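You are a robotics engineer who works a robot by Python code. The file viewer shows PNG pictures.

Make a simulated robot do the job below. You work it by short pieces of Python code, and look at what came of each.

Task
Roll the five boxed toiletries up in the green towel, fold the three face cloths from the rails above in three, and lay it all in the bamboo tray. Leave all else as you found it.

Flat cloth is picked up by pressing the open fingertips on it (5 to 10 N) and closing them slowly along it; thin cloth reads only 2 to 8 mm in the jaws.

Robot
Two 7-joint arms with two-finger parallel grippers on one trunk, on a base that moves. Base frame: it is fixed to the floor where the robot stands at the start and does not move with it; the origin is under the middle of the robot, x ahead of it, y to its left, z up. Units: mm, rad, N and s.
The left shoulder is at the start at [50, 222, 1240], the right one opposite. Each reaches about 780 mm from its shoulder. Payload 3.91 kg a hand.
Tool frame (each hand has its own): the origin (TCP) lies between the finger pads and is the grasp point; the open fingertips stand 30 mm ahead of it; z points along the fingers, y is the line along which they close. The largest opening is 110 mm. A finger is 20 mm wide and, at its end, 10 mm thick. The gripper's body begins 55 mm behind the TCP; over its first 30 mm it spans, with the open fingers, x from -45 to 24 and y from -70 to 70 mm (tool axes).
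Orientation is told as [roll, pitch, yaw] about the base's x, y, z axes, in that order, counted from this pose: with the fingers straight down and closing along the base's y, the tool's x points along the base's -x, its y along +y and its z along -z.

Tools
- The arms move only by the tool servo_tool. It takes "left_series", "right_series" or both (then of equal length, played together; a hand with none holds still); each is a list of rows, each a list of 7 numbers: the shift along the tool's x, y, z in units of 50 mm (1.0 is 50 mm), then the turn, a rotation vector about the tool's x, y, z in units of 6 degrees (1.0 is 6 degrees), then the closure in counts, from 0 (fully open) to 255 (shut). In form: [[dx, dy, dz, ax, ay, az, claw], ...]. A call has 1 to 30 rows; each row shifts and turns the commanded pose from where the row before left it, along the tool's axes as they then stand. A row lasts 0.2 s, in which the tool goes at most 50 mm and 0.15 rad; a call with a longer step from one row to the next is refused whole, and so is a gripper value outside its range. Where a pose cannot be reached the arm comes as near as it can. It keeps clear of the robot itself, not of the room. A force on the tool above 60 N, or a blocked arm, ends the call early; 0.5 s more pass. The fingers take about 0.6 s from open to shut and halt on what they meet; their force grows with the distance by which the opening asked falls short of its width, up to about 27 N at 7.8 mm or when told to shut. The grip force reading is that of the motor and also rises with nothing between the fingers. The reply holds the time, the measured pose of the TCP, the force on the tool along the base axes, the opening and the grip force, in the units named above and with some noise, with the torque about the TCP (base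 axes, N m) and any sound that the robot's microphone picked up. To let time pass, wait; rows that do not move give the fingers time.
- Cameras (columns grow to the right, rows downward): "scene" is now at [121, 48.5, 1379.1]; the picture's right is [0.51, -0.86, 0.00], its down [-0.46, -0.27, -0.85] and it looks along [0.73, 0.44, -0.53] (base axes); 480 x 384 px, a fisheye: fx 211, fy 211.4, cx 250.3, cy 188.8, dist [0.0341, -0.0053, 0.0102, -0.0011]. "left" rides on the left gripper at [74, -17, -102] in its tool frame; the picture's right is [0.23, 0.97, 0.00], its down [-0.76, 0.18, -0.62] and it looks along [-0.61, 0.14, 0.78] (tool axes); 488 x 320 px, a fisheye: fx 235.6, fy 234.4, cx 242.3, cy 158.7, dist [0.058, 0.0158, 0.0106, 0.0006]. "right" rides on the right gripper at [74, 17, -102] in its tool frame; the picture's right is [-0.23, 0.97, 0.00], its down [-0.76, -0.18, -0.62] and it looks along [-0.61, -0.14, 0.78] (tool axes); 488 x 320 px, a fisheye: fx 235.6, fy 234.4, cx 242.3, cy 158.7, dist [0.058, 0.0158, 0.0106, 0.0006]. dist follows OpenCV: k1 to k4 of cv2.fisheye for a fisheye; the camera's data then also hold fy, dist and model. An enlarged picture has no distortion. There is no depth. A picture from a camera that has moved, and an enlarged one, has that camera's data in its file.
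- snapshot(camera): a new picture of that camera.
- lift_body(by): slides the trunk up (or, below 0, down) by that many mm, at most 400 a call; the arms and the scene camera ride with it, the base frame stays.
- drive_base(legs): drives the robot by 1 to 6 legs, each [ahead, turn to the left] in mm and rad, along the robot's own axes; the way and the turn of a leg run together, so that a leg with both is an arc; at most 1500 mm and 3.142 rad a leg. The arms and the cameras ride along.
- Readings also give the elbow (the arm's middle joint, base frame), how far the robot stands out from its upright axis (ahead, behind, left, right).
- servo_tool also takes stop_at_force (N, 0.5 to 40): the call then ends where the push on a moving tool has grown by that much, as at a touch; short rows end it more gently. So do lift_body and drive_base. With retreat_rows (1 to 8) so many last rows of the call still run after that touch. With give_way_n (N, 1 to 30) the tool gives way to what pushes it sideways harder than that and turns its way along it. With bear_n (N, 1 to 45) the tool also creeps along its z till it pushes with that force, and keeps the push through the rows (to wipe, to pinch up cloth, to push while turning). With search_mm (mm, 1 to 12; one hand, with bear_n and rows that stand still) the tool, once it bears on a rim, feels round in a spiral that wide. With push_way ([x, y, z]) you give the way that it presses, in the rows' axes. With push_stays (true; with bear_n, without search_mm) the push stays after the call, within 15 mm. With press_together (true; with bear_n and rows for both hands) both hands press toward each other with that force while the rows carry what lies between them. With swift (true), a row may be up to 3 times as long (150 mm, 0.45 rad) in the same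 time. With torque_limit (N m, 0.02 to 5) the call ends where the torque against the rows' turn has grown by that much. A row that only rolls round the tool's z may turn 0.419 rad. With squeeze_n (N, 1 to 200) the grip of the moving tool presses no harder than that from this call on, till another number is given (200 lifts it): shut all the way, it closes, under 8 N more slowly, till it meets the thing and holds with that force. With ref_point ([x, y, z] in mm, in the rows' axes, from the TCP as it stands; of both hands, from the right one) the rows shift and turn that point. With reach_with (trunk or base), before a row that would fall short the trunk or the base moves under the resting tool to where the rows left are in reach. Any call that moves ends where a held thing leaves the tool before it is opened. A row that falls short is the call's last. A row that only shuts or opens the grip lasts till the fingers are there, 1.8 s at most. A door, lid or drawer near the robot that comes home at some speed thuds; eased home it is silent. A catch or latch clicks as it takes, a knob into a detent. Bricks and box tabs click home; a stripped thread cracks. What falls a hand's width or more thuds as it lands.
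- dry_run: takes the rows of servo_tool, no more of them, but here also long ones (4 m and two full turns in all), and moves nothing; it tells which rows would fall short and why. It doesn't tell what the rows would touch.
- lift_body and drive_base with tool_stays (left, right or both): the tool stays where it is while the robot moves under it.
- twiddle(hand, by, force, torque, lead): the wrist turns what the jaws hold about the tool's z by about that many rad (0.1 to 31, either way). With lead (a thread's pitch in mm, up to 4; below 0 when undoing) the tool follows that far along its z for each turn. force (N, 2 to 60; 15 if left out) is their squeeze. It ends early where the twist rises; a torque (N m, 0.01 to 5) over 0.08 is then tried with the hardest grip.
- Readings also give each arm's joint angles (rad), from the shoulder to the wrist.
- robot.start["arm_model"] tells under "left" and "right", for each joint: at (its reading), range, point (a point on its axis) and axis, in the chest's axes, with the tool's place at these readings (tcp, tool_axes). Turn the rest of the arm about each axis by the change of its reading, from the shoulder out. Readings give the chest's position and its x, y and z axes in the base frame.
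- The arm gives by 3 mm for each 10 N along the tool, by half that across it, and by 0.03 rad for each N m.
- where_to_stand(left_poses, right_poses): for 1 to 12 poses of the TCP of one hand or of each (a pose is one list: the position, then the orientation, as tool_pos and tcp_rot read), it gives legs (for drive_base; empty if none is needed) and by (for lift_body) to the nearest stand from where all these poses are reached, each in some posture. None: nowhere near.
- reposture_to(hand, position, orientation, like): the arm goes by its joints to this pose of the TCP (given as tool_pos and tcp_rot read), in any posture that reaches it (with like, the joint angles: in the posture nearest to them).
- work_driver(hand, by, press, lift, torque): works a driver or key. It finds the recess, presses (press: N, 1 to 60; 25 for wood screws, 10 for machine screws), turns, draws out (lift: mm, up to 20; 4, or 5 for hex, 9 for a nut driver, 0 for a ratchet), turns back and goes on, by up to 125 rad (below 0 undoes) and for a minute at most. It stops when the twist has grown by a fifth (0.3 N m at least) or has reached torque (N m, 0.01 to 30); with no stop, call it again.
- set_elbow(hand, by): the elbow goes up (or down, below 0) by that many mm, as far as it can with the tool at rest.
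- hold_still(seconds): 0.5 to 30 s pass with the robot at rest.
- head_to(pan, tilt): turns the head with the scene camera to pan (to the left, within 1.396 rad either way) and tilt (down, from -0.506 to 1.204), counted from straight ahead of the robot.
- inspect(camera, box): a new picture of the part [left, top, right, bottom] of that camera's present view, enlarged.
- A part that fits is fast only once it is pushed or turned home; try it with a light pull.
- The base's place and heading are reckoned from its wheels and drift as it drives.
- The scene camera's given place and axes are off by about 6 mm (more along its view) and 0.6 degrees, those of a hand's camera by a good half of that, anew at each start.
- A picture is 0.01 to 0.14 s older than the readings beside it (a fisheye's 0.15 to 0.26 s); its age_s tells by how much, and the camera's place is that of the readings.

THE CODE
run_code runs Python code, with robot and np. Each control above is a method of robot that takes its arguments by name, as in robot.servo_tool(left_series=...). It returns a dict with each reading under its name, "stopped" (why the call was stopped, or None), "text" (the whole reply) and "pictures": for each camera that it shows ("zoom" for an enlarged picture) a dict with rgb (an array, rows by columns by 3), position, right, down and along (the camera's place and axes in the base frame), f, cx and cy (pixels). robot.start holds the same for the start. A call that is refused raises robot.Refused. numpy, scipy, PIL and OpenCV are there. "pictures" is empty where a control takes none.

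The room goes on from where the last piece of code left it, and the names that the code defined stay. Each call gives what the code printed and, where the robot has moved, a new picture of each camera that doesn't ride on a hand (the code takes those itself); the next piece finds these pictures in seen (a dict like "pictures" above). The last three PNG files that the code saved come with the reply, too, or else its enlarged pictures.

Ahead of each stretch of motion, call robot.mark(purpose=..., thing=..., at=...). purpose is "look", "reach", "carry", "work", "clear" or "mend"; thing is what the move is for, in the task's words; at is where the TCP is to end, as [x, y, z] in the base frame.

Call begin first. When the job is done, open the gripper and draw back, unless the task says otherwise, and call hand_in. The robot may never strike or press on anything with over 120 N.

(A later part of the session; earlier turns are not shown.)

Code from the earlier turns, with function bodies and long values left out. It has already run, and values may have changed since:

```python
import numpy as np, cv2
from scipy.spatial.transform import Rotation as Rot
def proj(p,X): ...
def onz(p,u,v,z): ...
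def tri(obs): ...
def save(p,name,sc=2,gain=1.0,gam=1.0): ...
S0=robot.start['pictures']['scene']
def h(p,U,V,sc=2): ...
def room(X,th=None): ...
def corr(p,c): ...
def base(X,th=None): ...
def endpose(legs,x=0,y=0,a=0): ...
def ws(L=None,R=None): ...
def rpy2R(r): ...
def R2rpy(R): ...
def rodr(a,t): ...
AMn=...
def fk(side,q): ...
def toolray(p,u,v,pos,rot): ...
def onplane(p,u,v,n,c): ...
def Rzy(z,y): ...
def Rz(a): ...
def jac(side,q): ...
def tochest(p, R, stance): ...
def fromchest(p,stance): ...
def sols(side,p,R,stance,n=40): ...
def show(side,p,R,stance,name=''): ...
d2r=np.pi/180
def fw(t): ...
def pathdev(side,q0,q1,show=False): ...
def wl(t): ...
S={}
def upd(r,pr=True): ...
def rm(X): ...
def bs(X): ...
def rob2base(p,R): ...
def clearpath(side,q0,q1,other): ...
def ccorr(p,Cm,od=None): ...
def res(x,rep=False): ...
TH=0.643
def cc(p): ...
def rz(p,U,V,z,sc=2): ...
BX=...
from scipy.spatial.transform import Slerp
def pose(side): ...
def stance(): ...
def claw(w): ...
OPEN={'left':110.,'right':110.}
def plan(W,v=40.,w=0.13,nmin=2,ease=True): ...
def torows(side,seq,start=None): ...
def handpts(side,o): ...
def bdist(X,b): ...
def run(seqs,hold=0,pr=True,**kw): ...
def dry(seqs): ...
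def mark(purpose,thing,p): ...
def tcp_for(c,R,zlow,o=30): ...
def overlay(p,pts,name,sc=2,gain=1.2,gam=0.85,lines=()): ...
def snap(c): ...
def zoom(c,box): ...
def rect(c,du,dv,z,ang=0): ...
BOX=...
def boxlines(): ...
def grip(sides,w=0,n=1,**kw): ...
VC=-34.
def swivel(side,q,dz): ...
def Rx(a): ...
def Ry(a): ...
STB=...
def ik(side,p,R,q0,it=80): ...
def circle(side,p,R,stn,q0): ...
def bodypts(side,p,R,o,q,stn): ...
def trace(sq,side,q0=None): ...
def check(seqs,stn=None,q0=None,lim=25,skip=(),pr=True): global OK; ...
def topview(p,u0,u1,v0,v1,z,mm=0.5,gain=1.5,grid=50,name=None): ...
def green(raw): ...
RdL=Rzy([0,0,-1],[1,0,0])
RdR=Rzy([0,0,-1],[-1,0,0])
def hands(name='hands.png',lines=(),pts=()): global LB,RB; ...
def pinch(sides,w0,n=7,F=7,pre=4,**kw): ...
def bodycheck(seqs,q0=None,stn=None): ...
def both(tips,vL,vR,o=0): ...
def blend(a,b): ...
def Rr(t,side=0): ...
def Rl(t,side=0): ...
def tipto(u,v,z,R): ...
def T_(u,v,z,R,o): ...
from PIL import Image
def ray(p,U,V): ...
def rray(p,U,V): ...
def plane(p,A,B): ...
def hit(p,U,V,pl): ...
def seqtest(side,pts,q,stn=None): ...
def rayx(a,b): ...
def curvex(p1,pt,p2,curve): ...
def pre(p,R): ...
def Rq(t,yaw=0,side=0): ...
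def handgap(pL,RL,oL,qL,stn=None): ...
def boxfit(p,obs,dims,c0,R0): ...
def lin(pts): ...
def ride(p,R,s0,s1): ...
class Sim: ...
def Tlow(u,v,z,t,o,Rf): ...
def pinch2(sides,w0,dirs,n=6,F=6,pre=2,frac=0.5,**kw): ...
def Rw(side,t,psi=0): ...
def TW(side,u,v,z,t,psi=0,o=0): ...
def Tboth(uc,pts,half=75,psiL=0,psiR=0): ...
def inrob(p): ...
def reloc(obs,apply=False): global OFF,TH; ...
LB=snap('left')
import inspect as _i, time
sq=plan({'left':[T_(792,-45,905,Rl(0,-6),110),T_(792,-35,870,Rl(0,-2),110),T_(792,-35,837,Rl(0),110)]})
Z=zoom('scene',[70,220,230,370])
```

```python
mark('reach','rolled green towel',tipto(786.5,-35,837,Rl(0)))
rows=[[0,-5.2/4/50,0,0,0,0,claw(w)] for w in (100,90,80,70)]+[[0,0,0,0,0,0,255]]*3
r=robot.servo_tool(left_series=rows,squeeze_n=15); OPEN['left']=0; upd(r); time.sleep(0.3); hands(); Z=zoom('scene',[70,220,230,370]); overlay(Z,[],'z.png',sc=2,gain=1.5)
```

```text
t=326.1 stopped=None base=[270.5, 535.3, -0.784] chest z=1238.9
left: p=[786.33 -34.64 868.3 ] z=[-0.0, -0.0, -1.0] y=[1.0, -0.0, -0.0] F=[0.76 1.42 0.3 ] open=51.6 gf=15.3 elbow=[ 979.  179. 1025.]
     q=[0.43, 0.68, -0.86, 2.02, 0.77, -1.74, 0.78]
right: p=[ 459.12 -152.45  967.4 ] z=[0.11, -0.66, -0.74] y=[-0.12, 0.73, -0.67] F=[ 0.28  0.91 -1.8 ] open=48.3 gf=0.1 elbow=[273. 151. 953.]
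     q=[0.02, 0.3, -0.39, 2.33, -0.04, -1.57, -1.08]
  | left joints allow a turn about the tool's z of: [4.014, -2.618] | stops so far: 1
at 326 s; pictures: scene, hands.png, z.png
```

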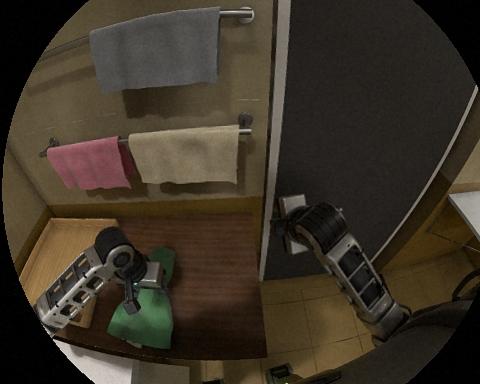

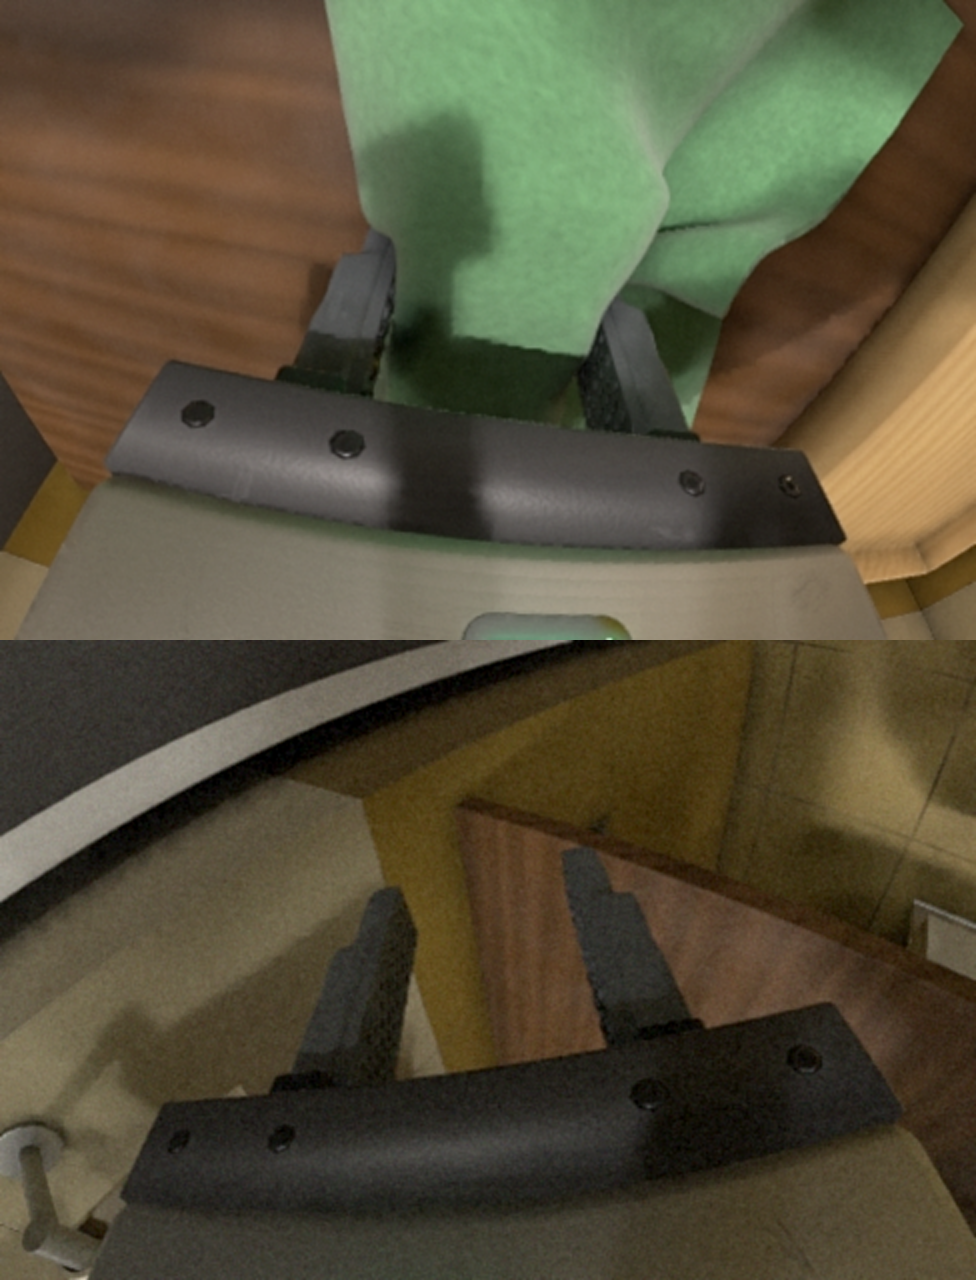

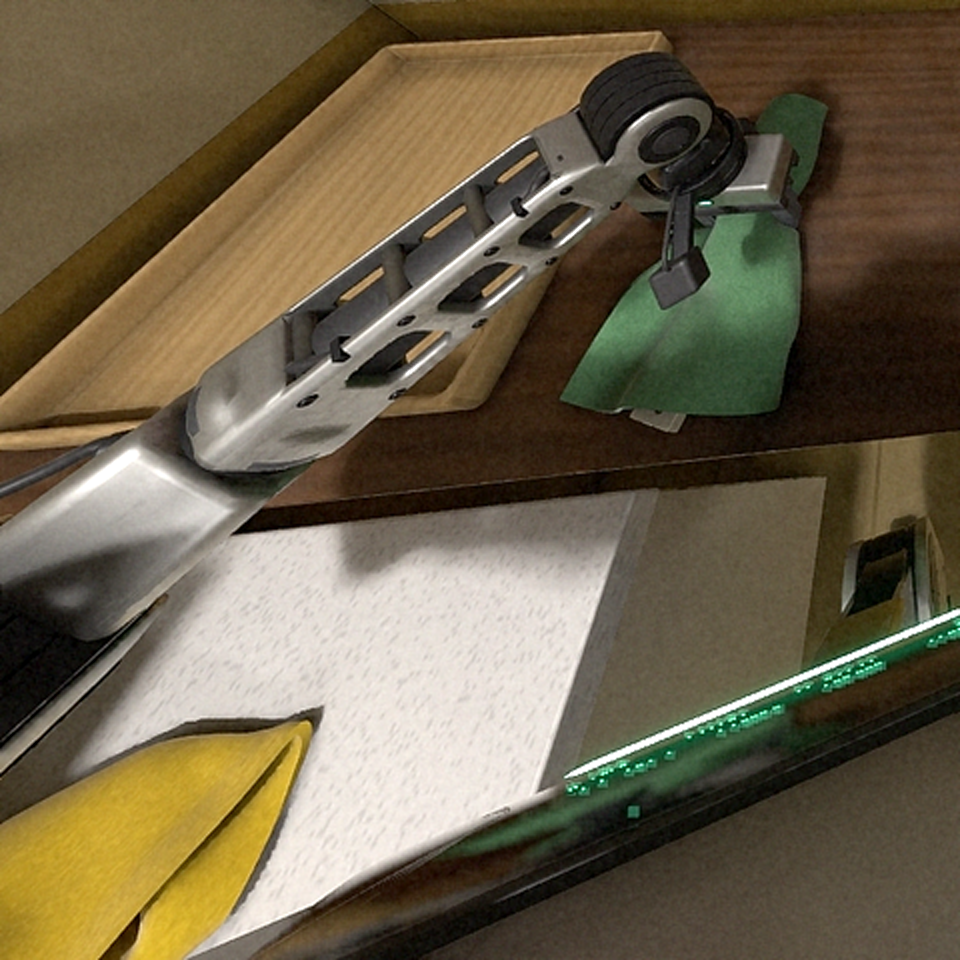

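```python
Z=zoom('scene',[105,280,185,360]); overlay(Z,[],'z.png',sc=2,gain=2.0)
Z2=zoom('scene',[125,230,195,300]); overlay(Z2,[],'z2.png',sc=2,gain=2.0)
Z0=zoom('scene',[70,220,230,370]); topview(Z0,700,1000,-240,160,840,mm=0.5,name='tv.png',gain=2)
```

```text
at 326 s; pictures: z.png, z2.png, tv.png
```

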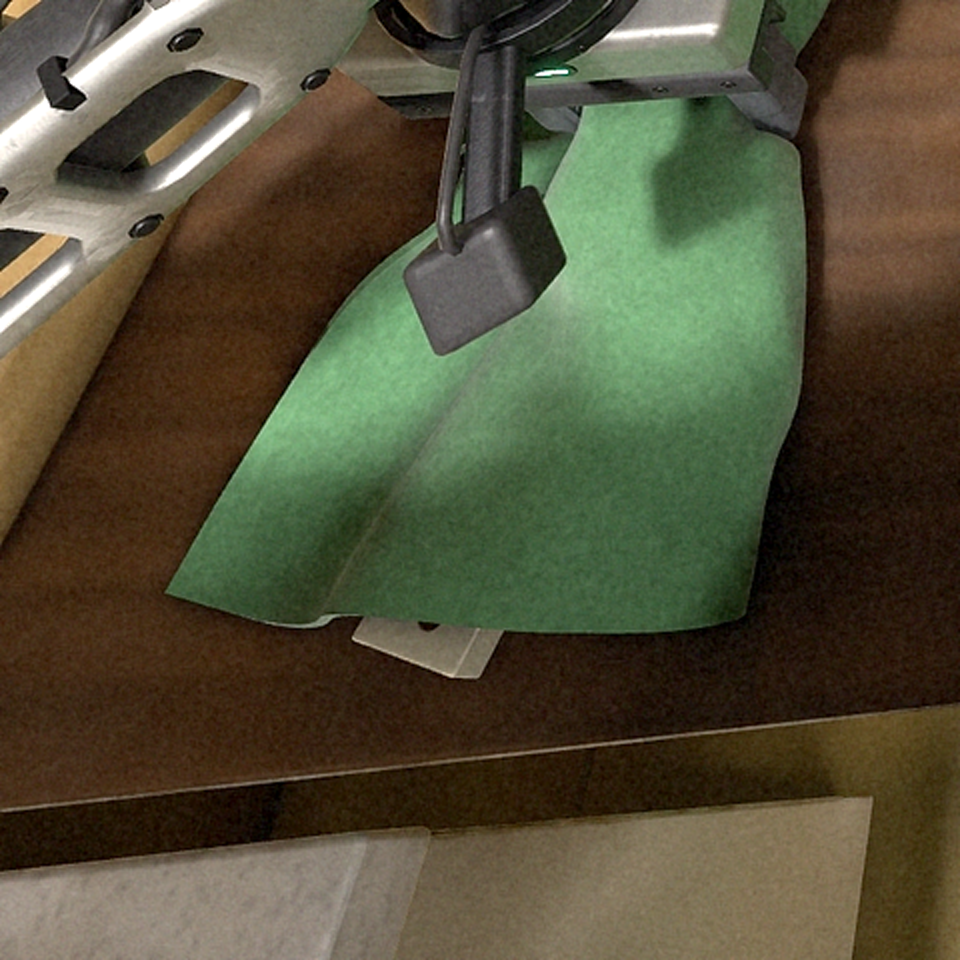

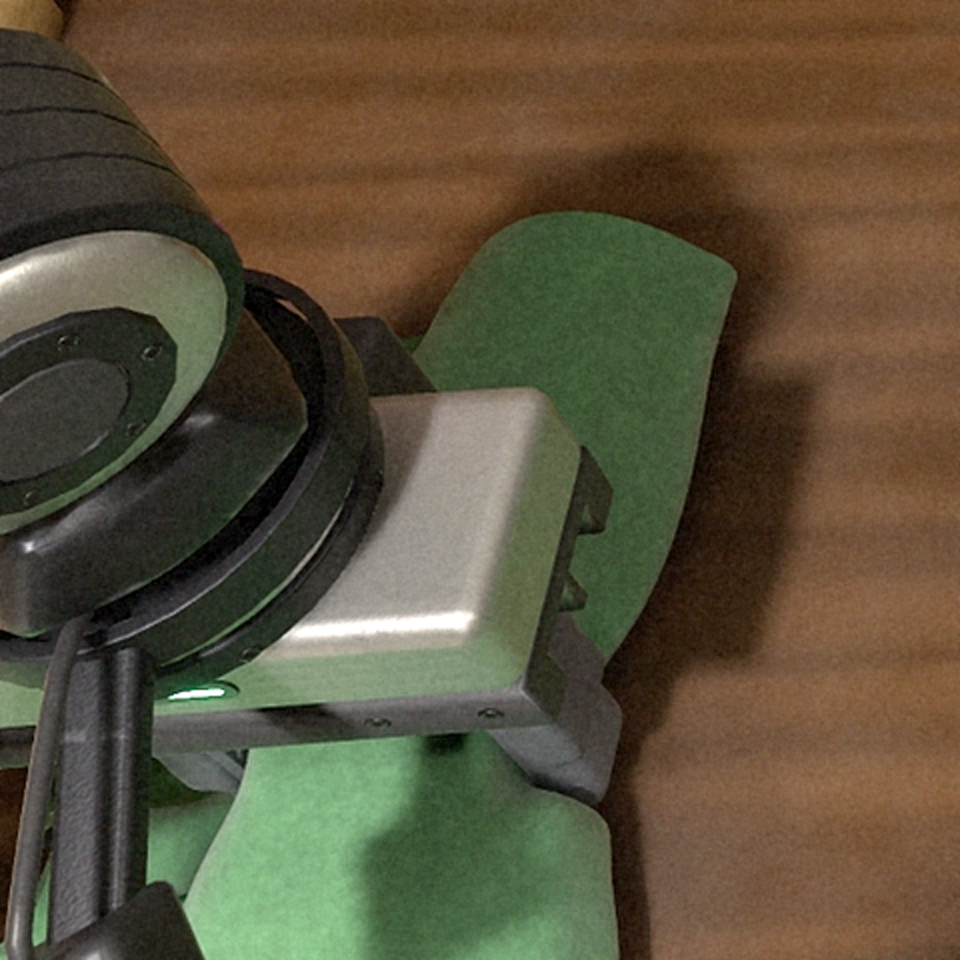

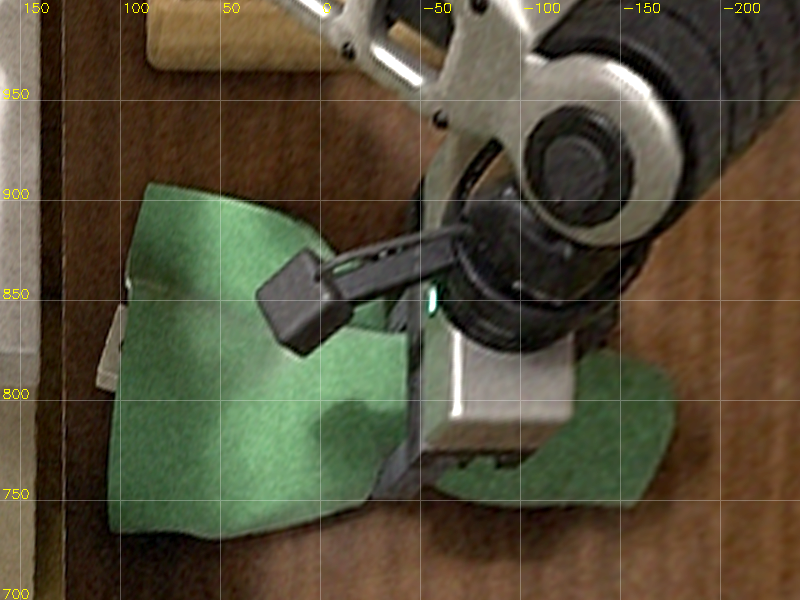

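```python
import os,glob
print(os.getcwd(), sorted([(round(os.path.getmtime(f)-time.time()),f) for f in glob.glob('*.png')]))
pics=[k for k,v in globals().items() if isinstance(v,dict) and 'rgb' in v]
print([(k,globals()[k]['rgb'].shape[:2],globals()[k].get('cam')) for k in pics])
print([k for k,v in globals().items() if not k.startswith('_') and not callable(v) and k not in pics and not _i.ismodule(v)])
```

```text
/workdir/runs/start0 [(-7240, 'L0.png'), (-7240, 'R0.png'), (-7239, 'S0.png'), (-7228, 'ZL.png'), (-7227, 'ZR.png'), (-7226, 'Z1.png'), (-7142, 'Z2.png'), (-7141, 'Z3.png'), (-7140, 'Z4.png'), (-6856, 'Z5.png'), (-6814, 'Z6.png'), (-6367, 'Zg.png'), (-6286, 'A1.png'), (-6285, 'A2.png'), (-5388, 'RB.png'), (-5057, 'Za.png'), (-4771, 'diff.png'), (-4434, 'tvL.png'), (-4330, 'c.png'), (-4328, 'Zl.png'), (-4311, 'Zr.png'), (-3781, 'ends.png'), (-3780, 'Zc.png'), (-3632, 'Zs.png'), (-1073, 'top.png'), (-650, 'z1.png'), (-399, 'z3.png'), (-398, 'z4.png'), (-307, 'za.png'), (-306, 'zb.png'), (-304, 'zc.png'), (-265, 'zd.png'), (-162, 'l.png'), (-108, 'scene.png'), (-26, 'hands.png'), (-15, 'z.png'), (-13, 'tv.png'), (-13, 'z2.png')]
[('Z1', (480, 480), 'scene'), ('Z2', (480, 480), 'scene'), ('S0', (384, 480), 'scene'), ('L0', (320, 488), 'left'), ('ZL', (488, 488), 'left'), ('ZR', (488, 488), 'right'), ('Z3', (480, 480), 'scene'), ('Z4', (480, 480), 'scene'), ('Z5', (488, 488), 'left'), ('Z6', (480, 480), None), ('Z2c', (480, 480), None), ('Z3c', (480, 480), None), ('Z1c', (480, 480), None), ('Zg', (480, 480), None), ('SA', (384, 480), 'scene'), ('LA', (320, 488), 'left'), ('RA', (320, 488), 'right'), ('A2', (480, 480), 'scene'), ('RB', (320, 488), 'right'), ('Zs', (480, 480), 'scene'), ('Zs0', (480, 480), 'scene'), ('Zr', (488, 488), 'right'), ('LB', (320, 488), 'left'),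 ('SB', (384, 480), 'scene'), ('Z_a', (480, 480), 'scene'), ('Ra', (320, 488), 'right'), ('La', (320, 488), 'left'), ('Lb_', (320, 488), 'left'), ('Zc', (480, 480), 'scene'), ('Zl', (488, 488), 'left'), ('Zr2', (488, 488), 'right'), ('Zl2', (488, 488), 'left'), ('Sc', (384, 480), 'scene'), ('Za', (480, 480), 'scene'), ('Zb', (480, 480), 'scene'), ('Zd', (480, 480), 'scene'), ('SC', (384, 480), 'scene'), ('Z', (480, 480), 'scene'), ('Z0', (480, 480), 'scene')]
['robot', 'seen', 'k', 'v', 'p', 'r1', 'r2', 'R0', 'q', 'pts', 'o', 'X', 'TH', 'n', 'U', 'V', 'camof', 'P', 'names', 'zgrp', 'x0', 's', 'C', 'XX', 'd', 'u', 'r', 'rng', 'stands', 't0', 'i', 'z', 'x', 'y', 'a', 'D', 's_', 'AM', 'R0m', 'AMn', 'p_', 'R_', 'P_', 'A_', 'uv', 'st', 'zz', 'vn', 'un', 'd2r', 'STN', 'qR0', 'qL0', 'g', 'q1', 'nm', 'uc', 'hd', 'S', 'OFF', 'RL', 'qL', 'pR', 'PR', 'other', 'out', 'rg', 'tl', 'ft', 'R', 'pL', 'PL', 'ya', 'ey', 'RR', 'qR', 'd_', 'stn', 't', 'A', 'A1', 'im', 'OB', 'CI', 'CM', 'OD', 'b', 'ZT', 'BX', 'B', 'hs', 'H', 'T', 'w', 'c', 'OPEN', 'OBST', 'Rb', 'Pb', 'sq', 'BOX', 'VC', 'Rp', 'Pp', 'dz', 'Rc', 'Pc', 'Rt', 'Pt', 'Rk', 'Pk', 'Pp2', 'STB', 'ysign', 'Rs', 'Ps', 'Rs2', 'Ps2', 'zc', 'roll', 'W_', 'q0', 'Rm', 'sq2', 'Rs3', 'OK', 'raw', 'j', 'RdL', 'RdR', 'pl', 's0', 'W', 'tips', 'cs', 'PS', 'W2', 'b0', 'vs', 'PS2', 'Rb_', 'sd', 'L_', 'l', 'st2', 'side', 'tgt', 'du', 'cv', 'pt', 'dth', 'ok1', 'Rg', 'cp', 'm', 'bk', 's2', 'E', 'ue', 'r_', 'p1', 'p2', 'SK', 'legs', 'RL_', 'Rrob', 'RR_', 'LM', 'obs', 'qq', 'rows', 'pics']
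at 326 s; pictures: none, as the robot has not moved
```

```python
print('BOX',BOX); print('BX',BX); print('STB',STB); print('VC',VC)
for n in ['Pb','Pp','Pc','Pt','Pk','Pp2','Ps','Ps2']: print(n,np.round(globals()[n],1))
ims=[]
for n in ['Z1','Z2','Z3','Z4','Zs','Zs0','Z_a','Zc','Za']:
    ims.append(cv2.putText(overlay(globals()[n],[],None,sc=1,gain=1.6).copy(),n,(5,20),0,.7,(255,255,0),2))
Image.fromarray(np.vstack([np.hstack(ims[i:i+3]) for i in (0,3,6)])).save('old.png')
```

```text
BOX {'brush': ((624, -212), 170, 21, 15, 0.8), 'comb': ((624, -259.4), 140, 28.5, 11, -0.4), 'paste': ((783, -194), 111, 25, 18, -3), 'cap': ((769, -277), 80, 32, 13.5, -0.5), 'soap': ((928, -248), 34, 63, 12, -7)}
BX {'brush': {'top': [(641, 734), (678, 731), (603, 532), (575, 534)], 'bot': [(640, 751), (676, 749)], 'c': array([ 625.53, -213.03,  844.75]), 'H': np.float64(14.75)}, 'comb': {'top': [(702, 711), (750, 709), (683, 548), (641, 550)], 'bot': [(700, 724), (748, 722)], 'c': array([ 624.95, -259.38,  841.12]), 'H': np.float64(11.125)}, 'paste': {'top': [(538, 514), (573, 513), (551, 421), (519, 422)], 'bot': [(538, 534), (572, 532)], 'c': array([ 785.48, -194.45,  848.  ]), 'H': np.float64(18.0)}, 'cap': {'top': [(651, 513), (696, 512), (665, 443), (624, 445)], 'bot': [(650, 528), (694, 526)], 'c': array([ 770.09, -278.08,  843.38]), 'H': np.float64(13.375)}, 'soap': {'top': [(539, 376), (613, 377), (610, 354), (537, 353)], 'bot': [(539, 388), (612, 389)], 'c': array([ 928.8 , -248.6 ,  842.25]), 'H': np.float64(12.25)}}
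STB (400, 80, -0.151, 1170)
VC -34.0
Pb [ 609.7 -212.9  863.3]
Pp [766.9  34.1 884.3]
Pc [ 604.8 -253.3  862.8]
Pt [ 777.7 -191.3  870.6]
Pk [ 770.1 -262.7  863.3]
Pp2 [749.2 -69.3 882.3]
Ps [ 926.2 -230.9  864.6]
Ps2 [766.   28.7 881. ]
at 326 s; pictures: old.png
```

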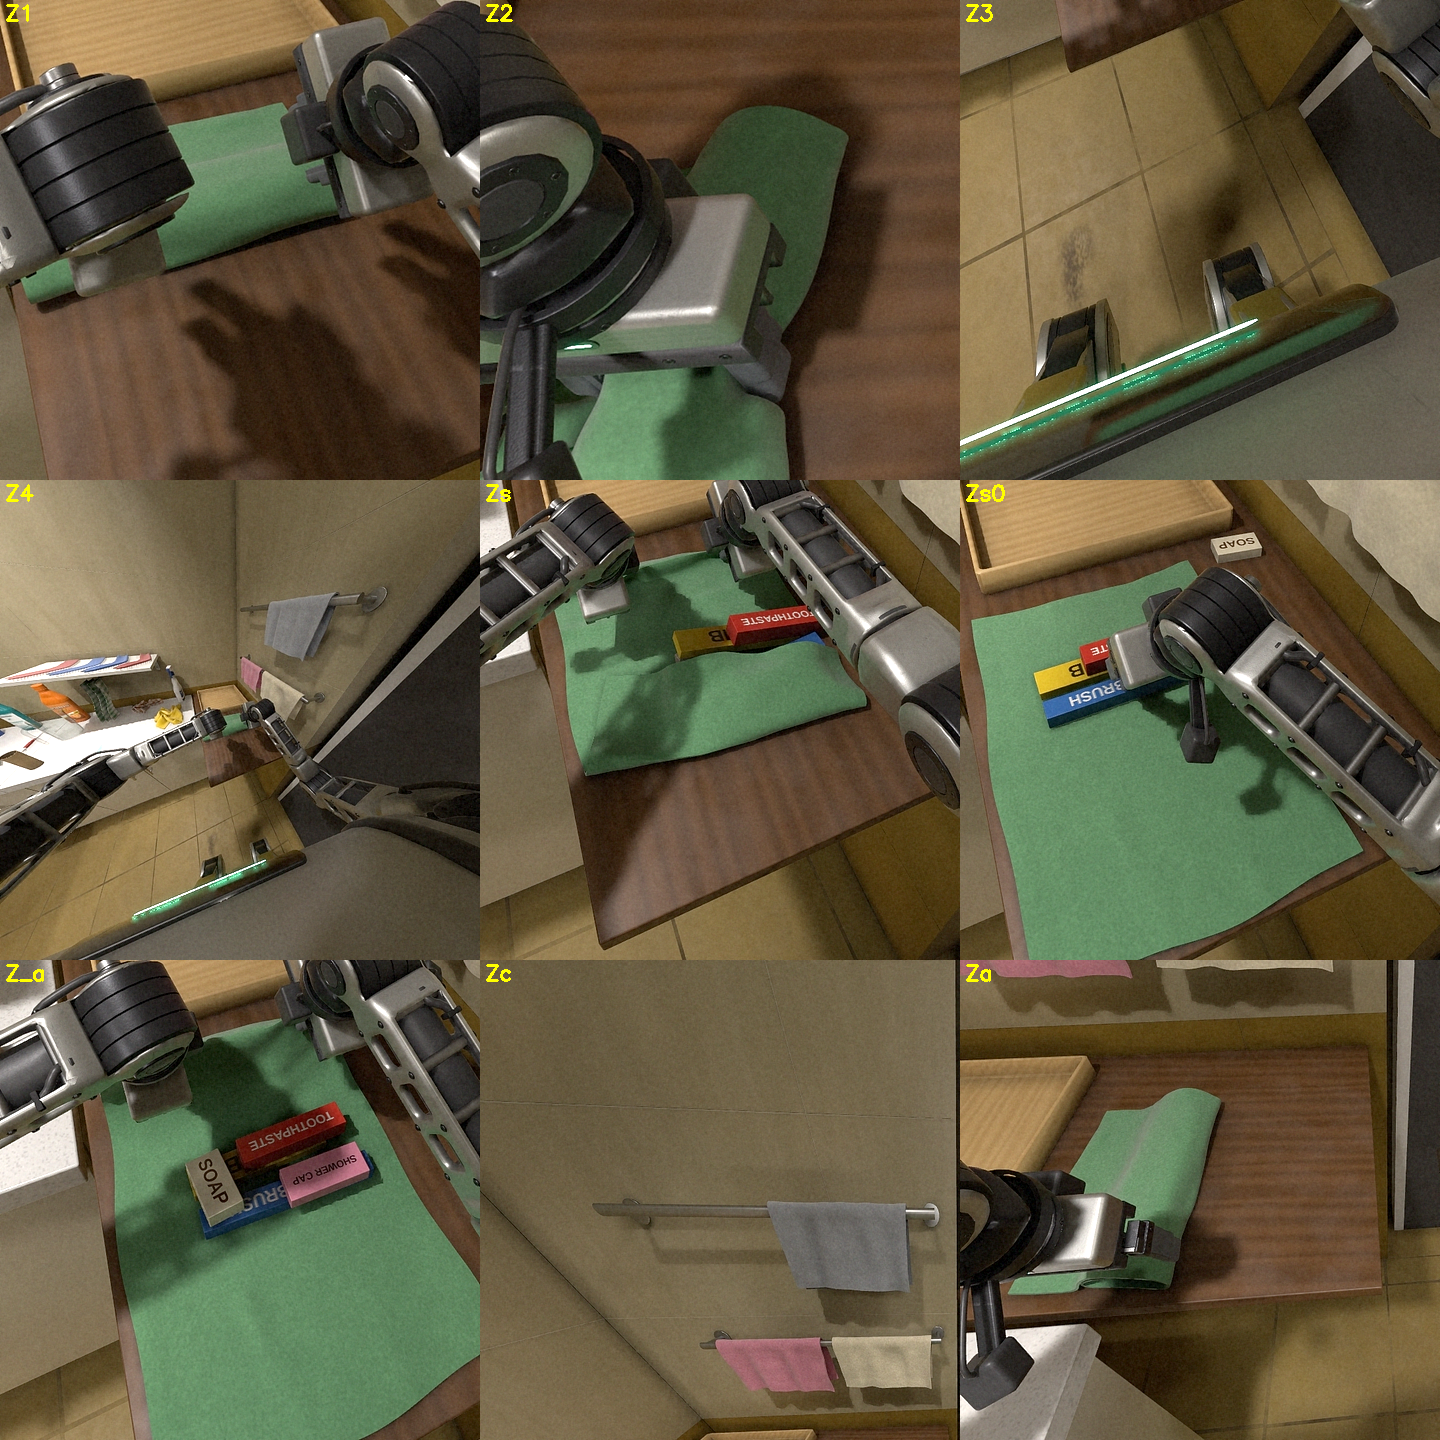

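```python
Z=zoom('scene',[128,325,160,357]); overlay(Z,[],'z.png',sc=2,gain=2.6)
Zq=zoom('scene',[105,280,185,360])
for z in (843,846,852,860):
    a,b,c=[rz(Zq,U,V,z) for U,V in ((353,635),(456,675),(481,630))]
    print(z,a,b,c,np.linalg.norm(a-b).round(1))
print('bottom corner on 833:',rz(Zq,478,678,833), 'towel edge',[rz(Zq,U,V,850).round() for U,V in((330,615),(420,620),(600,632),(745,615))])
print('cam',rm(Zq['position']))
```

```text
843 [845.89 100.62 843.  ] [812.18 111.46 843.  ] [809.02 102.38 843.  ] 35.4
846 [844.22 100.88 846.  ] [810.71 111.66 846.  ] [807.57 102.64 846.  ] 35.2
852 [840.88 101.41 852.  ] [807.76 112.06 852.  ] [804.66 103.14 852.  ] 34.8
860 [836.42 102.11 860.  ] [803.83 112.6  860.  ] [800.77 103.82 860.  ] 34.2
bottom corner on 833: [810.4  111.93 833.  ] towel edge [array([851.,  96., 850.]), array([824.,  99., 850.]), array([771., 106., 850.]), array([730., 106., 850.])]
cam [ 559.41  148.2  1360.2 ]
at 326 s; pictures: z.png
```

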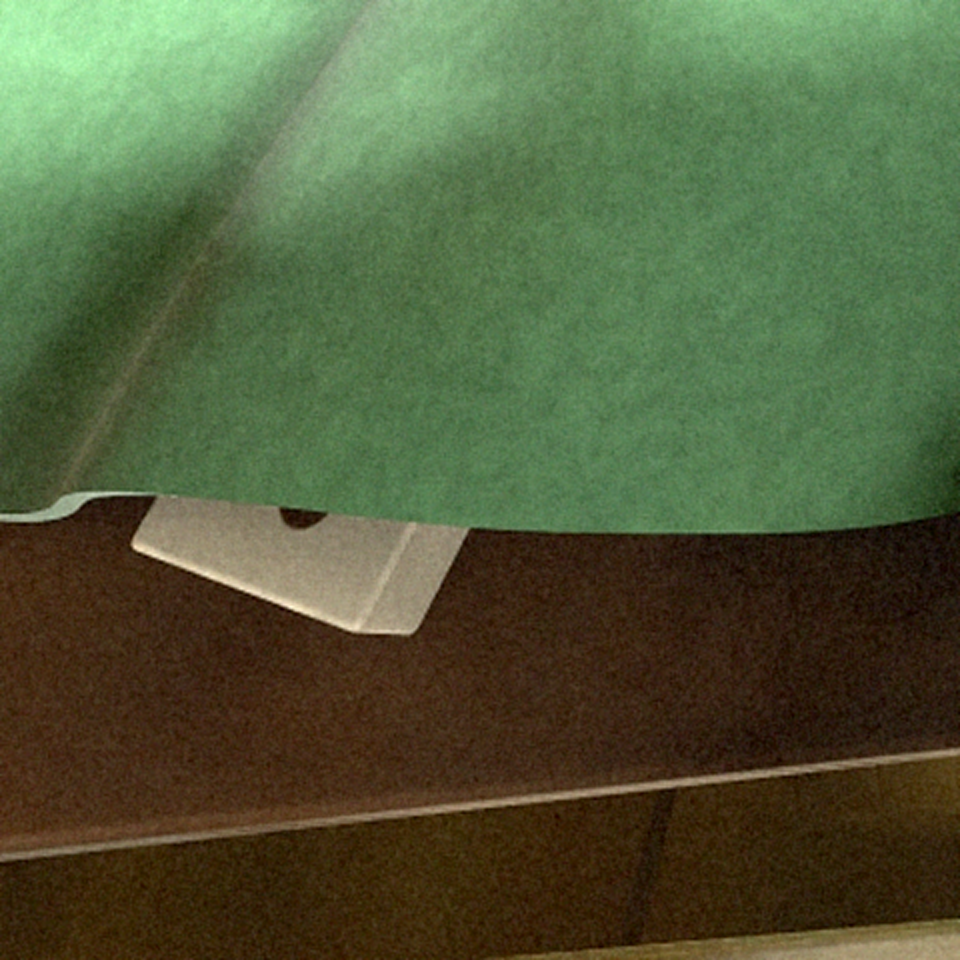

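```python
print('start in room',rm([0,0,0]),'TH',TH, [ (k,S[k]) for k in S if k.startswith('stands') or k.startswith('trunk')])
print('RdR',RdR.round(2).tolist(),'RdL',RdL.round(2).tolist())
def Rpush(yaw,tilt,cam):
    # pointing along -v turned by yaw (deg, + = toward -u), tilt down; jaws vertical; cam=+1 -> camera toward +u
    z=np.array([-np.sin(yaw*d2r)*np.cos(tilt*d2r),-np.cos(yaw*d2r)*np.cos(tilt*d2r),-np.sin(tilt*d2r)])
    x=cam*np.array([np.cos(yaw*d2r),-np.sin(yaw*d2r),0]); return np.stack([x,np.cross(z,x),z],1)
def Tfing(u,v,z,R,o):
    # (u,v,z): middle of the lower fingertip's end face
    dn=R[:,1]*(-1 if R[2,1]>0 else 1); return (np.array([u,v,z])-dn*(o/2+5)-30*R[:,2],R,o)
pLh,RLh=pose('left'); qLh=np.array(S['left_joint angles']); qRh=np.array(S['right_joint angles'])
res=[]
for back in (100,150,200,250,300):
  for dth in (0,0.2,0.4,0.6):
    for cz in (1239,1150):
      h0=stance()[2]; hm=h0+dth/2; st=(stance()[0]-back*np.cos(hm),stance()[1]-back*np.sin(hm),h0+dth,cz)
      qL,eL=ik('left',*tochest(pLh,RLh,st),qLh); lo,hi=AMn['left']['rng'].T; mL=np.minimum(qL-lo,hi-qL).min()
      if eL>2e-3: continue
      for yaw in (-15,0):
        for cam in (1,-1):
          R=Rpush(yaw,12,cam); q=qRh; e=0; m=9; lo,hi=AMn['right']['rng'].T
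          for T in lin([ride(*pose('right'),stance(),st)+(110,),Tfing(800,160,900,R,110),Tfing(830,125,842,R,110),Tfing(816,58,842,R,110)]):
              q,e_=ik('right',*tochest(T[0],T[1],st),q); e=max(e,e_); m=min(m,np.minimum(q-lo,hi-q).min())
          if e<2e-3: res.append((back,dth,cz,yaw,cam,round(mL,2),round(m,2),q.round(2).tolist(),fromchest(fk('right',q)[2][3],st).round().tolist(),np.round(st[:2]).tolist()))
for x in res: print(x)
```

```text
start in room [27.48 -6.68  0.  ] TH 0.6184826143902447 [('trunk travel left (down, up)', [-481.0, 1.0]), ('stands out', [450.0, 290.0, 470.0, 370.0])]
RdR [[-0.0, -1.0, 0.0], [-1.0, 0.0, 0.0], [-0.0, 0.0, -1.0]] RdL [[-0.0, 1.0, 0.0], [1.0, 0.0, 0.0], [0.0, 0.0, -1.0]]
(100, 0.4, 1239, -15, -1, np.float64(0.38), np.float64(0.03), [0.5, -0.2, -1.53, 1.26, -0.85, -1.76, 0.12], [505.0, 131.0, 987.0], [524.0, 368.0])
(100, 0.6, 1239, -15, -1, np.float64(0.18), np.float64(0.1), [0.29, -0.13, -1.2, 1.36, -1.14, -1.7, 0.01], [495.0, 148.0, 961.0], [515.0, 364.0])
(100, 0.6, 1150, -15, -1, np.float64(0.22), np.float64(0.03), [0.36, -0.14, -1.18, 1.62, -1.13, -1.82, -0.26], [509.0, 135.0, 879.0], [515.0, 364.0])
(150, 0.4, 1239, -15, -1, np.float64(0.29), np.float64(0.06), [0.62, -0.19, -1.52, 1.17, -0.73, -1.68, 0.17], [500.0, 152.0, 1004.0], [506.0, 414.0])
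(150, 0.4, 1150, -15, -1, np.float64(0.28), np.float64(0.04), [0.7, -0.16, -1.44, 1.45, -0.7, -1.82, -0.06], [504.0, 128.0, 930.0], [506.0, 414.0])
(150, 0.6, 1150, -15, -1, np.float64(0.07), np.float64(0.08), [0.4, -0.14, -1.06, 1.55, -1.09, -1.69, -0.27], [494.0, 170.0, 884.0], [493.0, 408.0])
(200, 0.4, 1150, -15, -1, np.float64(0.1), np.float64(0.1), [0.69, -0.16, -1.3, 1.35, -0.74, -1.65, -0.1], [486.0, 175.0, 930.0], [488.0, 461.0])
at 326 s; pictures: none, as the robot has not moved
```

```python
res=[]; t0=time.time()
def torso_d(side,T,q,st):
    w=99
    for n,X,r_ in bodypts(side,*T,q,st):
        if n=='upper': continue
        w=min(w,bdist(tochest(X,np.eye(3),st)[0],([-110,-140,-520],[110,140,60]))-r_)
    return w
for back in (110,150,190):
  for dth in (0.2,0.35,0.5):
    for cz in (1239,):
      h0=stance()[2]; hm=h0+dth/2; st=(stance()[0]-back*np.cos(hm),stance()[1]-back*np.sin(hm),h0+dth,cz)
      qL,eL=ik('left',*tochest(pLh,RLh,st),qLh); lo,hi=AMn['left']['rng'].T; mL=np.minimum(qL-lo,hi-qL).min()
      if eL>2e-3: continue
      for yaw in (-22,-32,-42):
          R=Rpush(yaw,12,-1); q=qRh; e=0; m=9; td=99; lo,hi=AMn['right']['rng'].T
          for T in lin([ride(*pose('right'),stance(),st)+(110,),Tfing(770,130,890,R,110),Tfing(836,125,842,R,110),Tfing(820,60,842,R,110)]):
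              q,e_=ik('right',*tochest(T[0],T[1],st),q,it=40); e=max(e,e_); m=min(m,np.minimum(q-lo,hi-q).min()); td=min(td,torso_d('right',T,q,st))
          if e<2e-3: print(back,dth,cz,yaw,'mL',round(mL,2),'qL4',qL[3].round(2),'m',round(m,2),'torso',round(td),q.round(2).tolist(),fromchest(fk('right',q)[2][3],st).round().tolist(),np.round(st[:2]).tolist())
print(time.time()-t0, AMn['right']['rng'].round(2).tolist())
```

```text
110 0.2 1239 -22 mL 0.34 qL4 1.34 m 0.04 torso -108 [0.42, -0.23, -1.5, 1.26, -0.97, -1.46, 0.03] [466.0, 177.0, 979.0] [531.0, 380.0]
110 0.2 1239 -32 mL 0.34 qL4 1.34 m 0.1 torso -104 [0.05, -0.21, -1.09, 1.41, -1.33, -0.94, -0.22] [425.0, 260.0, 953.0] [531.0, 380.0]
110 0.2 1239 -42 mL 0.34 qL4 1.34 m 0.16 torso -98 [0.02, -0.13, -1.03, 1.52, -1.22, -0.71, -0.36] [400.0, 260.0, 946.0] [531.0, 380.0]
110 0.35 1239 -22 mL 0.38 qL4 1.15 m 0.09 torso -100 [0.47, -0.15, -1.5, 1.32, -0.9, -1.59, 0.06] [478.0, 141.0, 980.0] [523.0, 378.0]
110 0.35 1239 -32 mL 0.38 qL4 1.15 m 0.13 torso -97 [0.05, -0.16, -1.03, 1.47, -1.33, -1.03, -0.2] [424.0, 236.0, 949.0] [523.0, 378.0]
110 0.35 1239 -42 mL 0.38 qL4 1.15 m 0.16 torso -90 [0.01, -0.08, -0.98, 1.58, -1.24, -0.81, -0.32] [397.0, 232.0, 944.0] [523.0, 378.0]
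110 0.5 1239 -22 mL 0.29 qL4 0.92 m 0.1 torso -94 [0.18, -0.16, -1.11, 1.39, -1.26, -1.41, -0.08] [462.0, 189.0, 955.0] [516.0, 375.0]
110 0.5 1239 -32 mL 0.29 qL4 0.92 m 0.17 torso -91 [0.03, -0.11, -0.96, 1.53, -1.34, -1.11, -0.19] [425.0, 213.0, 946.0] [516.0, 375.0]
110 0.5 1239 -42 mL 0.29 qL4 0.92 m 0.16 torso -79 [-0.01, -0.03, -0.92, 1.64, -1.25, -0.9, -0.29] [396.0, 206.0, 942.0] [516.0, 375.0]
150 0.2 1239 -22 mL 0.4 qL4 1.1 m 0.04 torso -92 [0.52, -0.23, -1.51, 1.19, -0.86, -1.41, 0.07] [465.0, 190.0, 993.0] [521.0, 419.0]
150 0.2 1239 -32 mL 0.4 qL4 1.1 m 0.1 torso -89 [0.15, -0.22, -1.05, 1.34, -1.25, -0.9, -0.21] [427.0, 272.0, 957.0] [521.0, 419.0]
150 0.2 1239 -42 mL 0.4 qL4 1.1 m 0.17 torso -85 [0.09, -0.16, -0.96, 1.45, -1.15, -0.65, -0.38] [404.0, 279.0, 950.0] [521.0, 419.0]
150 0.35 1239 -22 mL 0.37 qL4 0.85 m 0.1 torso -86 [0.45, -0.16, -1.35, 1.25, -0.96, -1.44, 0.03] [465.0, 181.0, 980.0] [510.0, 416.0]
150 0.35 1239 -32 mL 0.37 qL4 0.85 m 0.13 torso -84 [0.13, -0.17, -0.97, 1.4, -1.27, -0.97, -0.21] [425.0, 253.0, 953.0] [510.0, 416.0]
150 0.35 1239 -42 mL 0.37 qL4 0.85 m 0.18 torso -74 [0.09, -0.1, -0.91, 1.51, -1.17, -0.75, -0.34] [399.0, 252.0, 946.0] [510.0, 416.0]
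150 0.5 1239 -22 mL 0.11 qL4 0.47 m 0.1 torso -82 [0.24, -0.17, -1.03, 1.33, -1.23, -1.33, -0.08] [458.0, 213.0, 959.0] [499.0, 411.0]
150 0.5 1239 -32 mL 0.11 qL4 0.47 m 0.17 torso -74 [0.11, -0.12, -0.9, 1.47, -1.28, -1.05, -0.2] [424.0, 230.0, 949.0] [499.0, 411.0]
150 0.5 1239 -42 mL 0.11 qL4 0.47 m 0.18 torso -63 [0.06, -0.04, -0.85, 1.58, -1.19, -0.84, -0.31] [396.0, 225.0, 944.0] [499.0, 411.0]
190 0.2 1239 -22 mL 0.45 qL4 0.77 m 0.04 torso -78 [0.64, -0.24, -1.54, 1.09, -0.75, -1.36, 0.13] [466.0, 204.0, 1012.0] [510.0, 458.0]
190 0.2 1239 -32 mL 0.45 qL4 0.77 m 0.1 torso -73 [0.27, -0.22, -1.03, 1.25, -1.17, -0.87, -0.18] [429.0, 280.0, 966.0] [510.0, 458.0]
190 0.2 1239 -42 mL 0.45 qL4 0.77 m 0.15 torso -69 [0.18, -0.19, -0.88, 1.35, -1.11, -0.58, -0.4] [409.0, 298.0, 956.0] [510.0, 458.0]
190 0.35 1239 -22 mL 0.1 qL4 0.14 m 0.1 torso -68 [0.51, -0.17, -1.29, 1.16, -0.93, -1.35, 0.04] [461.0, 207.0, 989.0] [496.0, 453.0]
190 0.35 1239 -32 mL 0.1 qL4 0.14 m 0.12 torso -69 [0.22, -0.19, -0.91, 1.32, -1.22, -0.91, -0.2] [427.0, 270.0, 959.0] [496.0, 453.0]
190 0.35 1239 -42 mL 0.1 qL4 0.14 m 0.19 torso -60 [0.17, -0.12, -0.84, 1.42, -1.12, -0.68, -0.35] [402.0, 271.0, 951.0] [496.0, 453.0]
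2.0338284969329834 [[-1.15, 2.97], [-0.4, 2.57], [-2.57, 2.57], [0.03, 2.51], [-2.86, 2.86], [-2.01, 2.01], [-3.0, 3.0]]
at 326 s; pictures: none, as the robot has not moved
```

```python
for back in (0,80,160):
  h0=stance()[2]; st=(stance()[0]-back*np.cos(h0),stance()[1]-back*np.sin(h0),h0,1239)
  for yaw in (0,15,30):
    for cam in (1,-1):
        R=Rpush(yaw,12,cam); q=qLh; e=0; m=9; td=99; lo,hi=AMn['left']['rng'].T
        for T in lin([(pLh,RLh,110),(pLh+[0,20,70],RLh,110),Tfing(835,125,900,R,110),Tfing(832,125,842,R,110),Tfing(816,58,842,R,110)]):
            q,e_=ik('left',*tochest(T[0],T[1],st),q,it=60); e=max(e,e_); m=min(m,np.minimum(q-lo,hi-q).min()); td=min(td,torso_d('left',T,q,st))
            if np.allclose(T[0],Tfing(832,125,842,R,110)[0]): qp=q.copy()
        print(back,yaw,cam,'e',round(e,3),'m',round(m,2),'torso',round(td),qp.round(2).tolist(),fromchest(fk('left',qp)[2][3],st).round().tolist())
overlay(S0,[],'old.png')
```

```text
0 0 1 e 0.3 m 0.01 torso -5 [0.19, 1.22, -2.0, 2.19, -1.59, -1.56, 0.59] [1060.0, 294.0, 1121.0]
0 0 -1 e 0.257 m 0.01 torso -20 [-1.14, -0.34, 0.43, 2.19, 2.07, -0.8, -0.51] [655.0, 493.0, 1104.0]
0 15 1 e 0.355 m 0.01 torso 15 [0.02, 1.39, -1.74, 2.15, -1.81, -1.25, 0.77] [1072.0, 313.0, 1165.0]
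0 15 -1 e 0.147 m 0.01 torso -13 [-0.99, -0.3, 0.62, 2.15, 1.9, -1.12, -0.31] [674.0, 478.0, 1067.0]
0 30 1 e 0.37 m 0.01 torso 34 [-0.09, 1.49, -1.53, 2.09, -2.08, -1.05, 1.02] [1078.0, 315.0, 1196.0]
0 30 -1 e 0.024 m 0.01 torso 46 [-0.97, -0.03, 0.59, 2.09, 1.95, -1.2, -0.27] [750.0, 495.0, 1056.0]
80 0 1 e 0.115 m 0.01 torso 28 [0.22, 1.26, -1.73, 2.21, -1.41, -1.31, 0.59] [1051.0, 367.0, 1130.0]
80 0 -1 e 0.0 m 0.01 torso -35 [-0.9, -0.29, 0.39, 2.21, 1.73, -0.65, -0.19] [662.0, 539.0, 1046.0]
80 15 1 e 0.121 m 0.01 torso 54 [0.06, 1.39, -1.5, 2.15, -1.66, -1.02, 0.82] [1061.0, 384.0, 1166.0]
80 15 -1 e 0.0 m 0.09 torso 66 [-0.94, 0.16, 0.3, 2.15, 2.01, -0.58, -0.24] [790.0, 573.0, 1051.0]
80 30 1 e 0.084 m 0.01 torso 78 [-0.04, 1.47, -1.29, 2.06, -2.02, -0.83, 1.16] [1065.0, 387.0, 1189.0]
80 30 -1 e 0.0 m 0.11 torso 98 [-0.86, 0.32, 0.36, 2.06, 2.04, -0.82, -0.19] [839.0, 556.0, 1043.0]
160 0 1 e 0.0 m 0.1 torso 76 [0.31, 1.22, -1.54, 2.15, -1.22, -1.11, 0.57] [1036.0, 429.0, 1124.0]
160 0 -1 e 0.0 m 0.15 torso 77 [-0.73, 0.32, 0.02, 2.15, 0.57, -0.04, 1.25] [824.0, 608.0, 1016.0]
160 15 1 e 0.0 m 0.12 torso 99 [0.15, 1.33, -1.3, 2.07, -1.53, -0.79, 0.84] [1044.0, 449.0, 1150.0]
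160 15 -1 e 0.0 m 0.17 torso 99 [-0.7, 0.39, 0.15, 2.07, 1.86, -0.36, 0.04] [848.0, 599.0, 1016.0]
160 30 1 e 0.0 m 0.16 torso 99 [-0.02, 1.36, -1.03, 1.96, -2.09, -0.59, 1.36] [1046.0, 460.0, 1160.0]
160 30 -1 e 0.0 m 0.17 torso 99 [-0.57, 0.35, 0.29, 1.96, 1.83, -0.81, 0.05] [844.0, 571.0, 995.0]
at 326 s; pictures: old.png
```

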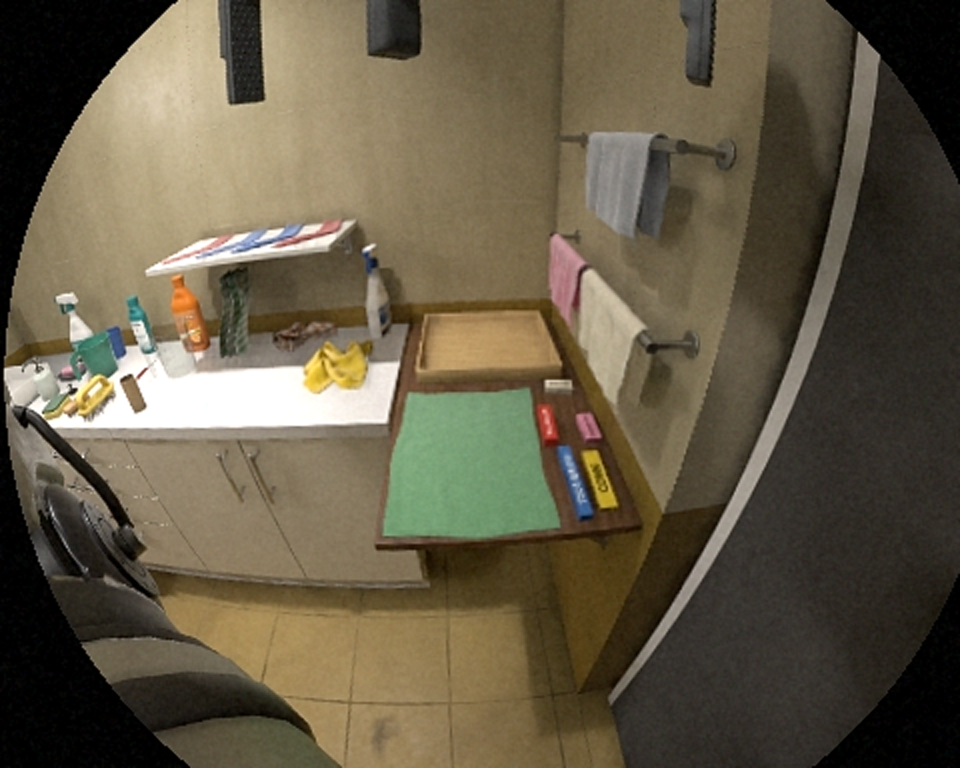

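```python
h0=stance()[2]; stB=(stance()[0]-165*np.cos(h0),stance()[1]-165*np.sin(h0),h0,1239); print(np.round(stB,2))
up=T_(786,-35,915,Rl(0,-8),85)
q=check({'left':lin([(pLh,RLh,80),up])},skip=('table',))['left']
P1=ride(up[0],up[1],stance(),stB)+(85,)
for yaw in (12,18,24):
    R=Rpush(yaw,11,-1); a=np.array([np.sin(yaw*d2r),np.cos(yaw*d2r)])
    pre=Tfing(*(np.array([827,106])+a*45),846,R,110); end=Tfing(*(np.array([827,106])-a*48),841,R,110)
    Rm_=Slerp([0,1],Rot.from_matrix([P1[1],R]))(0.55).as_matrix(); mid=(np.array([815,165,945.]),Rm_,110)
    sqs={'left':lin([P1,mid,pre])}; q1=check(sqs,stn=stB,q0={'left':q})['left']; bodycheck(sqs,{'left':q},stB)
    sqs={'left':lin([pre,end])}; q2=check(sqs,stn=stB,q0={'left':q1})['left']
for n,k in (('shelf near corner',(356,221)),('shelf near corner2',(330,250))):
    o_,d_=rray(S0,*k); print(n,[(o_+d_*(u-o_[0])/d_[0]).round().tolist() for u in (1100,1200,1330)])
```

```text
[ 532.73  437.09   -1.4  1239.  ]
left rows 3 ikerr 0.0 margin 0.16 J 6 q [0.48, 0.73, -0.77, 2.26, 0.81, -1.85, 0.88] elbow [ 992.  175. 1040.]
     {}
left rows 15 ikerr 0.0001 margin 0.09 J 4 q [-0.82, 0.79, -0.07, 2.11, 0.84, 0.24, 1.25] elbow [ 944.  598. 1080.]
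     {('tip', 'counter'): (12.1, 14), ('fing', 'counter'): (12.9, 14), ('car', 'counter'): (22.8, 14)}
  torso left {}
left rows 4 ikerr 0.0 margin 0.43 J 4 q [-0.43, 0.59, -0.17, 1.98, 0.83, -0.04, 1.18] elbow [ 905.  537. 1004.]
     {('tip', 'table'): (6.1, 3), ('tip', 'counter'): (16.1, 0), ('fing', 'counter'): (11.7, 0), ('car', 'counter'): (17.9, 3), ('fing', 'table'): (6.9, 3), ('car', 'table'): (21.4, 3)}
left rows 14 ikerr 0.0001 margin 0.11 J 4 q [-0.74, 1.11, -0.26, 2.06, 1.08, 0.45, 1.18] elbow [1007.  547. 1124.]
     {('tip', 'counter'): (12.1, 13), ('fing', 'counter'): (12.9, 13), ('bar', 'yellow'): (21.5, 12), ('car', 'counter'): (22.8, 13), ('box', 'yellow'): (23.6, 13), ('wrist', 'yellow'): (16.5, 13)}
  torso left {}
left rows 4 ikerr 0.0 margin 0.47 J 4 q [-0.35, 0.83, -0.35, 1.95, 1.1, 0.1, 1.07] elbow [ 962.  513. 1038.]
     {('tip', 'table'): (6.1, 3), ('tip', 'counter'): (14.7, 0), ('fing', 'counter'): (11.7, 0), ('car', 'counter'): (18.2, 3), ('wrist', 'yellow'): (18.7, 0), ('fing', 'table'): (6.9, 3), ('car', 'table'): (20.1, 3)}
left rows 14 ikerr 0.0001 margin 0.13 J 4 q [-0.61, 1.27, -0.43, 2.0, 1.01, 0.55, 1.33] elbow [1031.  512. 1150.]
     {('tip', 'counter'): (12.1, 13), ('bar', 'yellow'): (7.9, 12), ('fing', 'counter'): (12.9, 13), ('tip', 'table'): (22.8, 13), ('car', 'counter'): (22.8, 13), ('box', 'yellow'): (18.6, 13), ('flange', 'yellow'): (16.3, 13), ('neck', 'yellow'): (18.5, 13), ('wrist', 'yellow'): (10.9, 13)}
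  torso left {}
left rows 4 ikerr 0.0 margin 0.52 J 4 q [-0.22, 0.99, -0.54, 1.92, 0.94, 0.21, 1.34] elbow [ 997.  486. 1068.]
     {('tip', 'table'): (6.1, 3), ('tip', 'counter'): (13.9, 0), ('fing', 'table'): (6.9, 3), ('fing', 'counter'): (11.7, 0), ('bar', 'yellow'): (18.7, 0), ('car', 'counter'): (17.8, 3), ('box', 'yellow'): (20.7, 0), ('flange', 'yellow'): (20.8, 0), ('neck', 'yellow'): (20.9, 0), ('wrist', 'yellow'): (10.7, 0), ('car', 'table'): (18.9, 3)}
shelf near corner [[1100.0, 226.0, 1208.0], [1200.0, 253.0, 1190.0], [1330.0, 289.0, 1167.0]]
shelf near corner2 [[1100.0, 297.0, 1144.0], [1200.0, 331.0, 1120.0], [1330.0, 377.0, 1089.0]]
at 326 s; pictures: none, as the robot has not moved
```

```python
mark('mend','soap in the rolled towel',up[0])
sq={'left':[(pLh,RLh,66),(pLh+[0,0,2],RLh,80)]}
OPEN['left']=52
sq2=plan({'left':[(pLh+[0,0,12],RLh,84),(pLh+[0,2,45],Rl(0,-3),85),up]})
sq['left']+=sq2['left']; check(sq)
r=run(sq,hold=0); time.sleep(0.3)
Z=zoom('scene',[70,220,230,370]); overlay(Z,[],'z.png',sc=2,gain=1.8); hands()
```

```text
left rows 6 ikerr 0.0 margin 0.16 J 6 q [0.48, 0.73, -0.77, 2.26, 0.81, -1.85, 0.88] elbow [ 992.  175. 1040.]
     {('tip', 'table'): (8.3, 0)}
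t=332.7 stopped=None base=[270.5, 535.3, -0.784] chest z=1239.1
left: p=[786.12 -30.81 943.9 ] z=[-0.0, -0.14, -0.99] y=[1.0, -0.0, -0.0] F=[ 1.05  0.61 -2.6 ] open=84.0 gf=0.0 elbow=[1001.  171. 1052.]
     q=[0.53, 0.76, -0.83, 2.26, 0.84, -1.81, 0.91]
right: p=[ 459.28 -152.56  967.4 ] z=[0.11, -0.66, -0.74] y=[-0.12, 0.73, -0.67] F=[ 0.96  0.66 -1.7 ] open=48.3 gf=0.0 elbow=[273. 151. 953.]
     q=[0.02, 0.3, -0.39, 2.33, -0.04, -1.57, -1.08]
  | left joints allow a turn about the tool's z of: [4.189, -2.269] | stops so far: 1
   err {'left': [0.1, 0.0, -0.8]}
at 333 s; pictures: scene, z.png, hands.png
```

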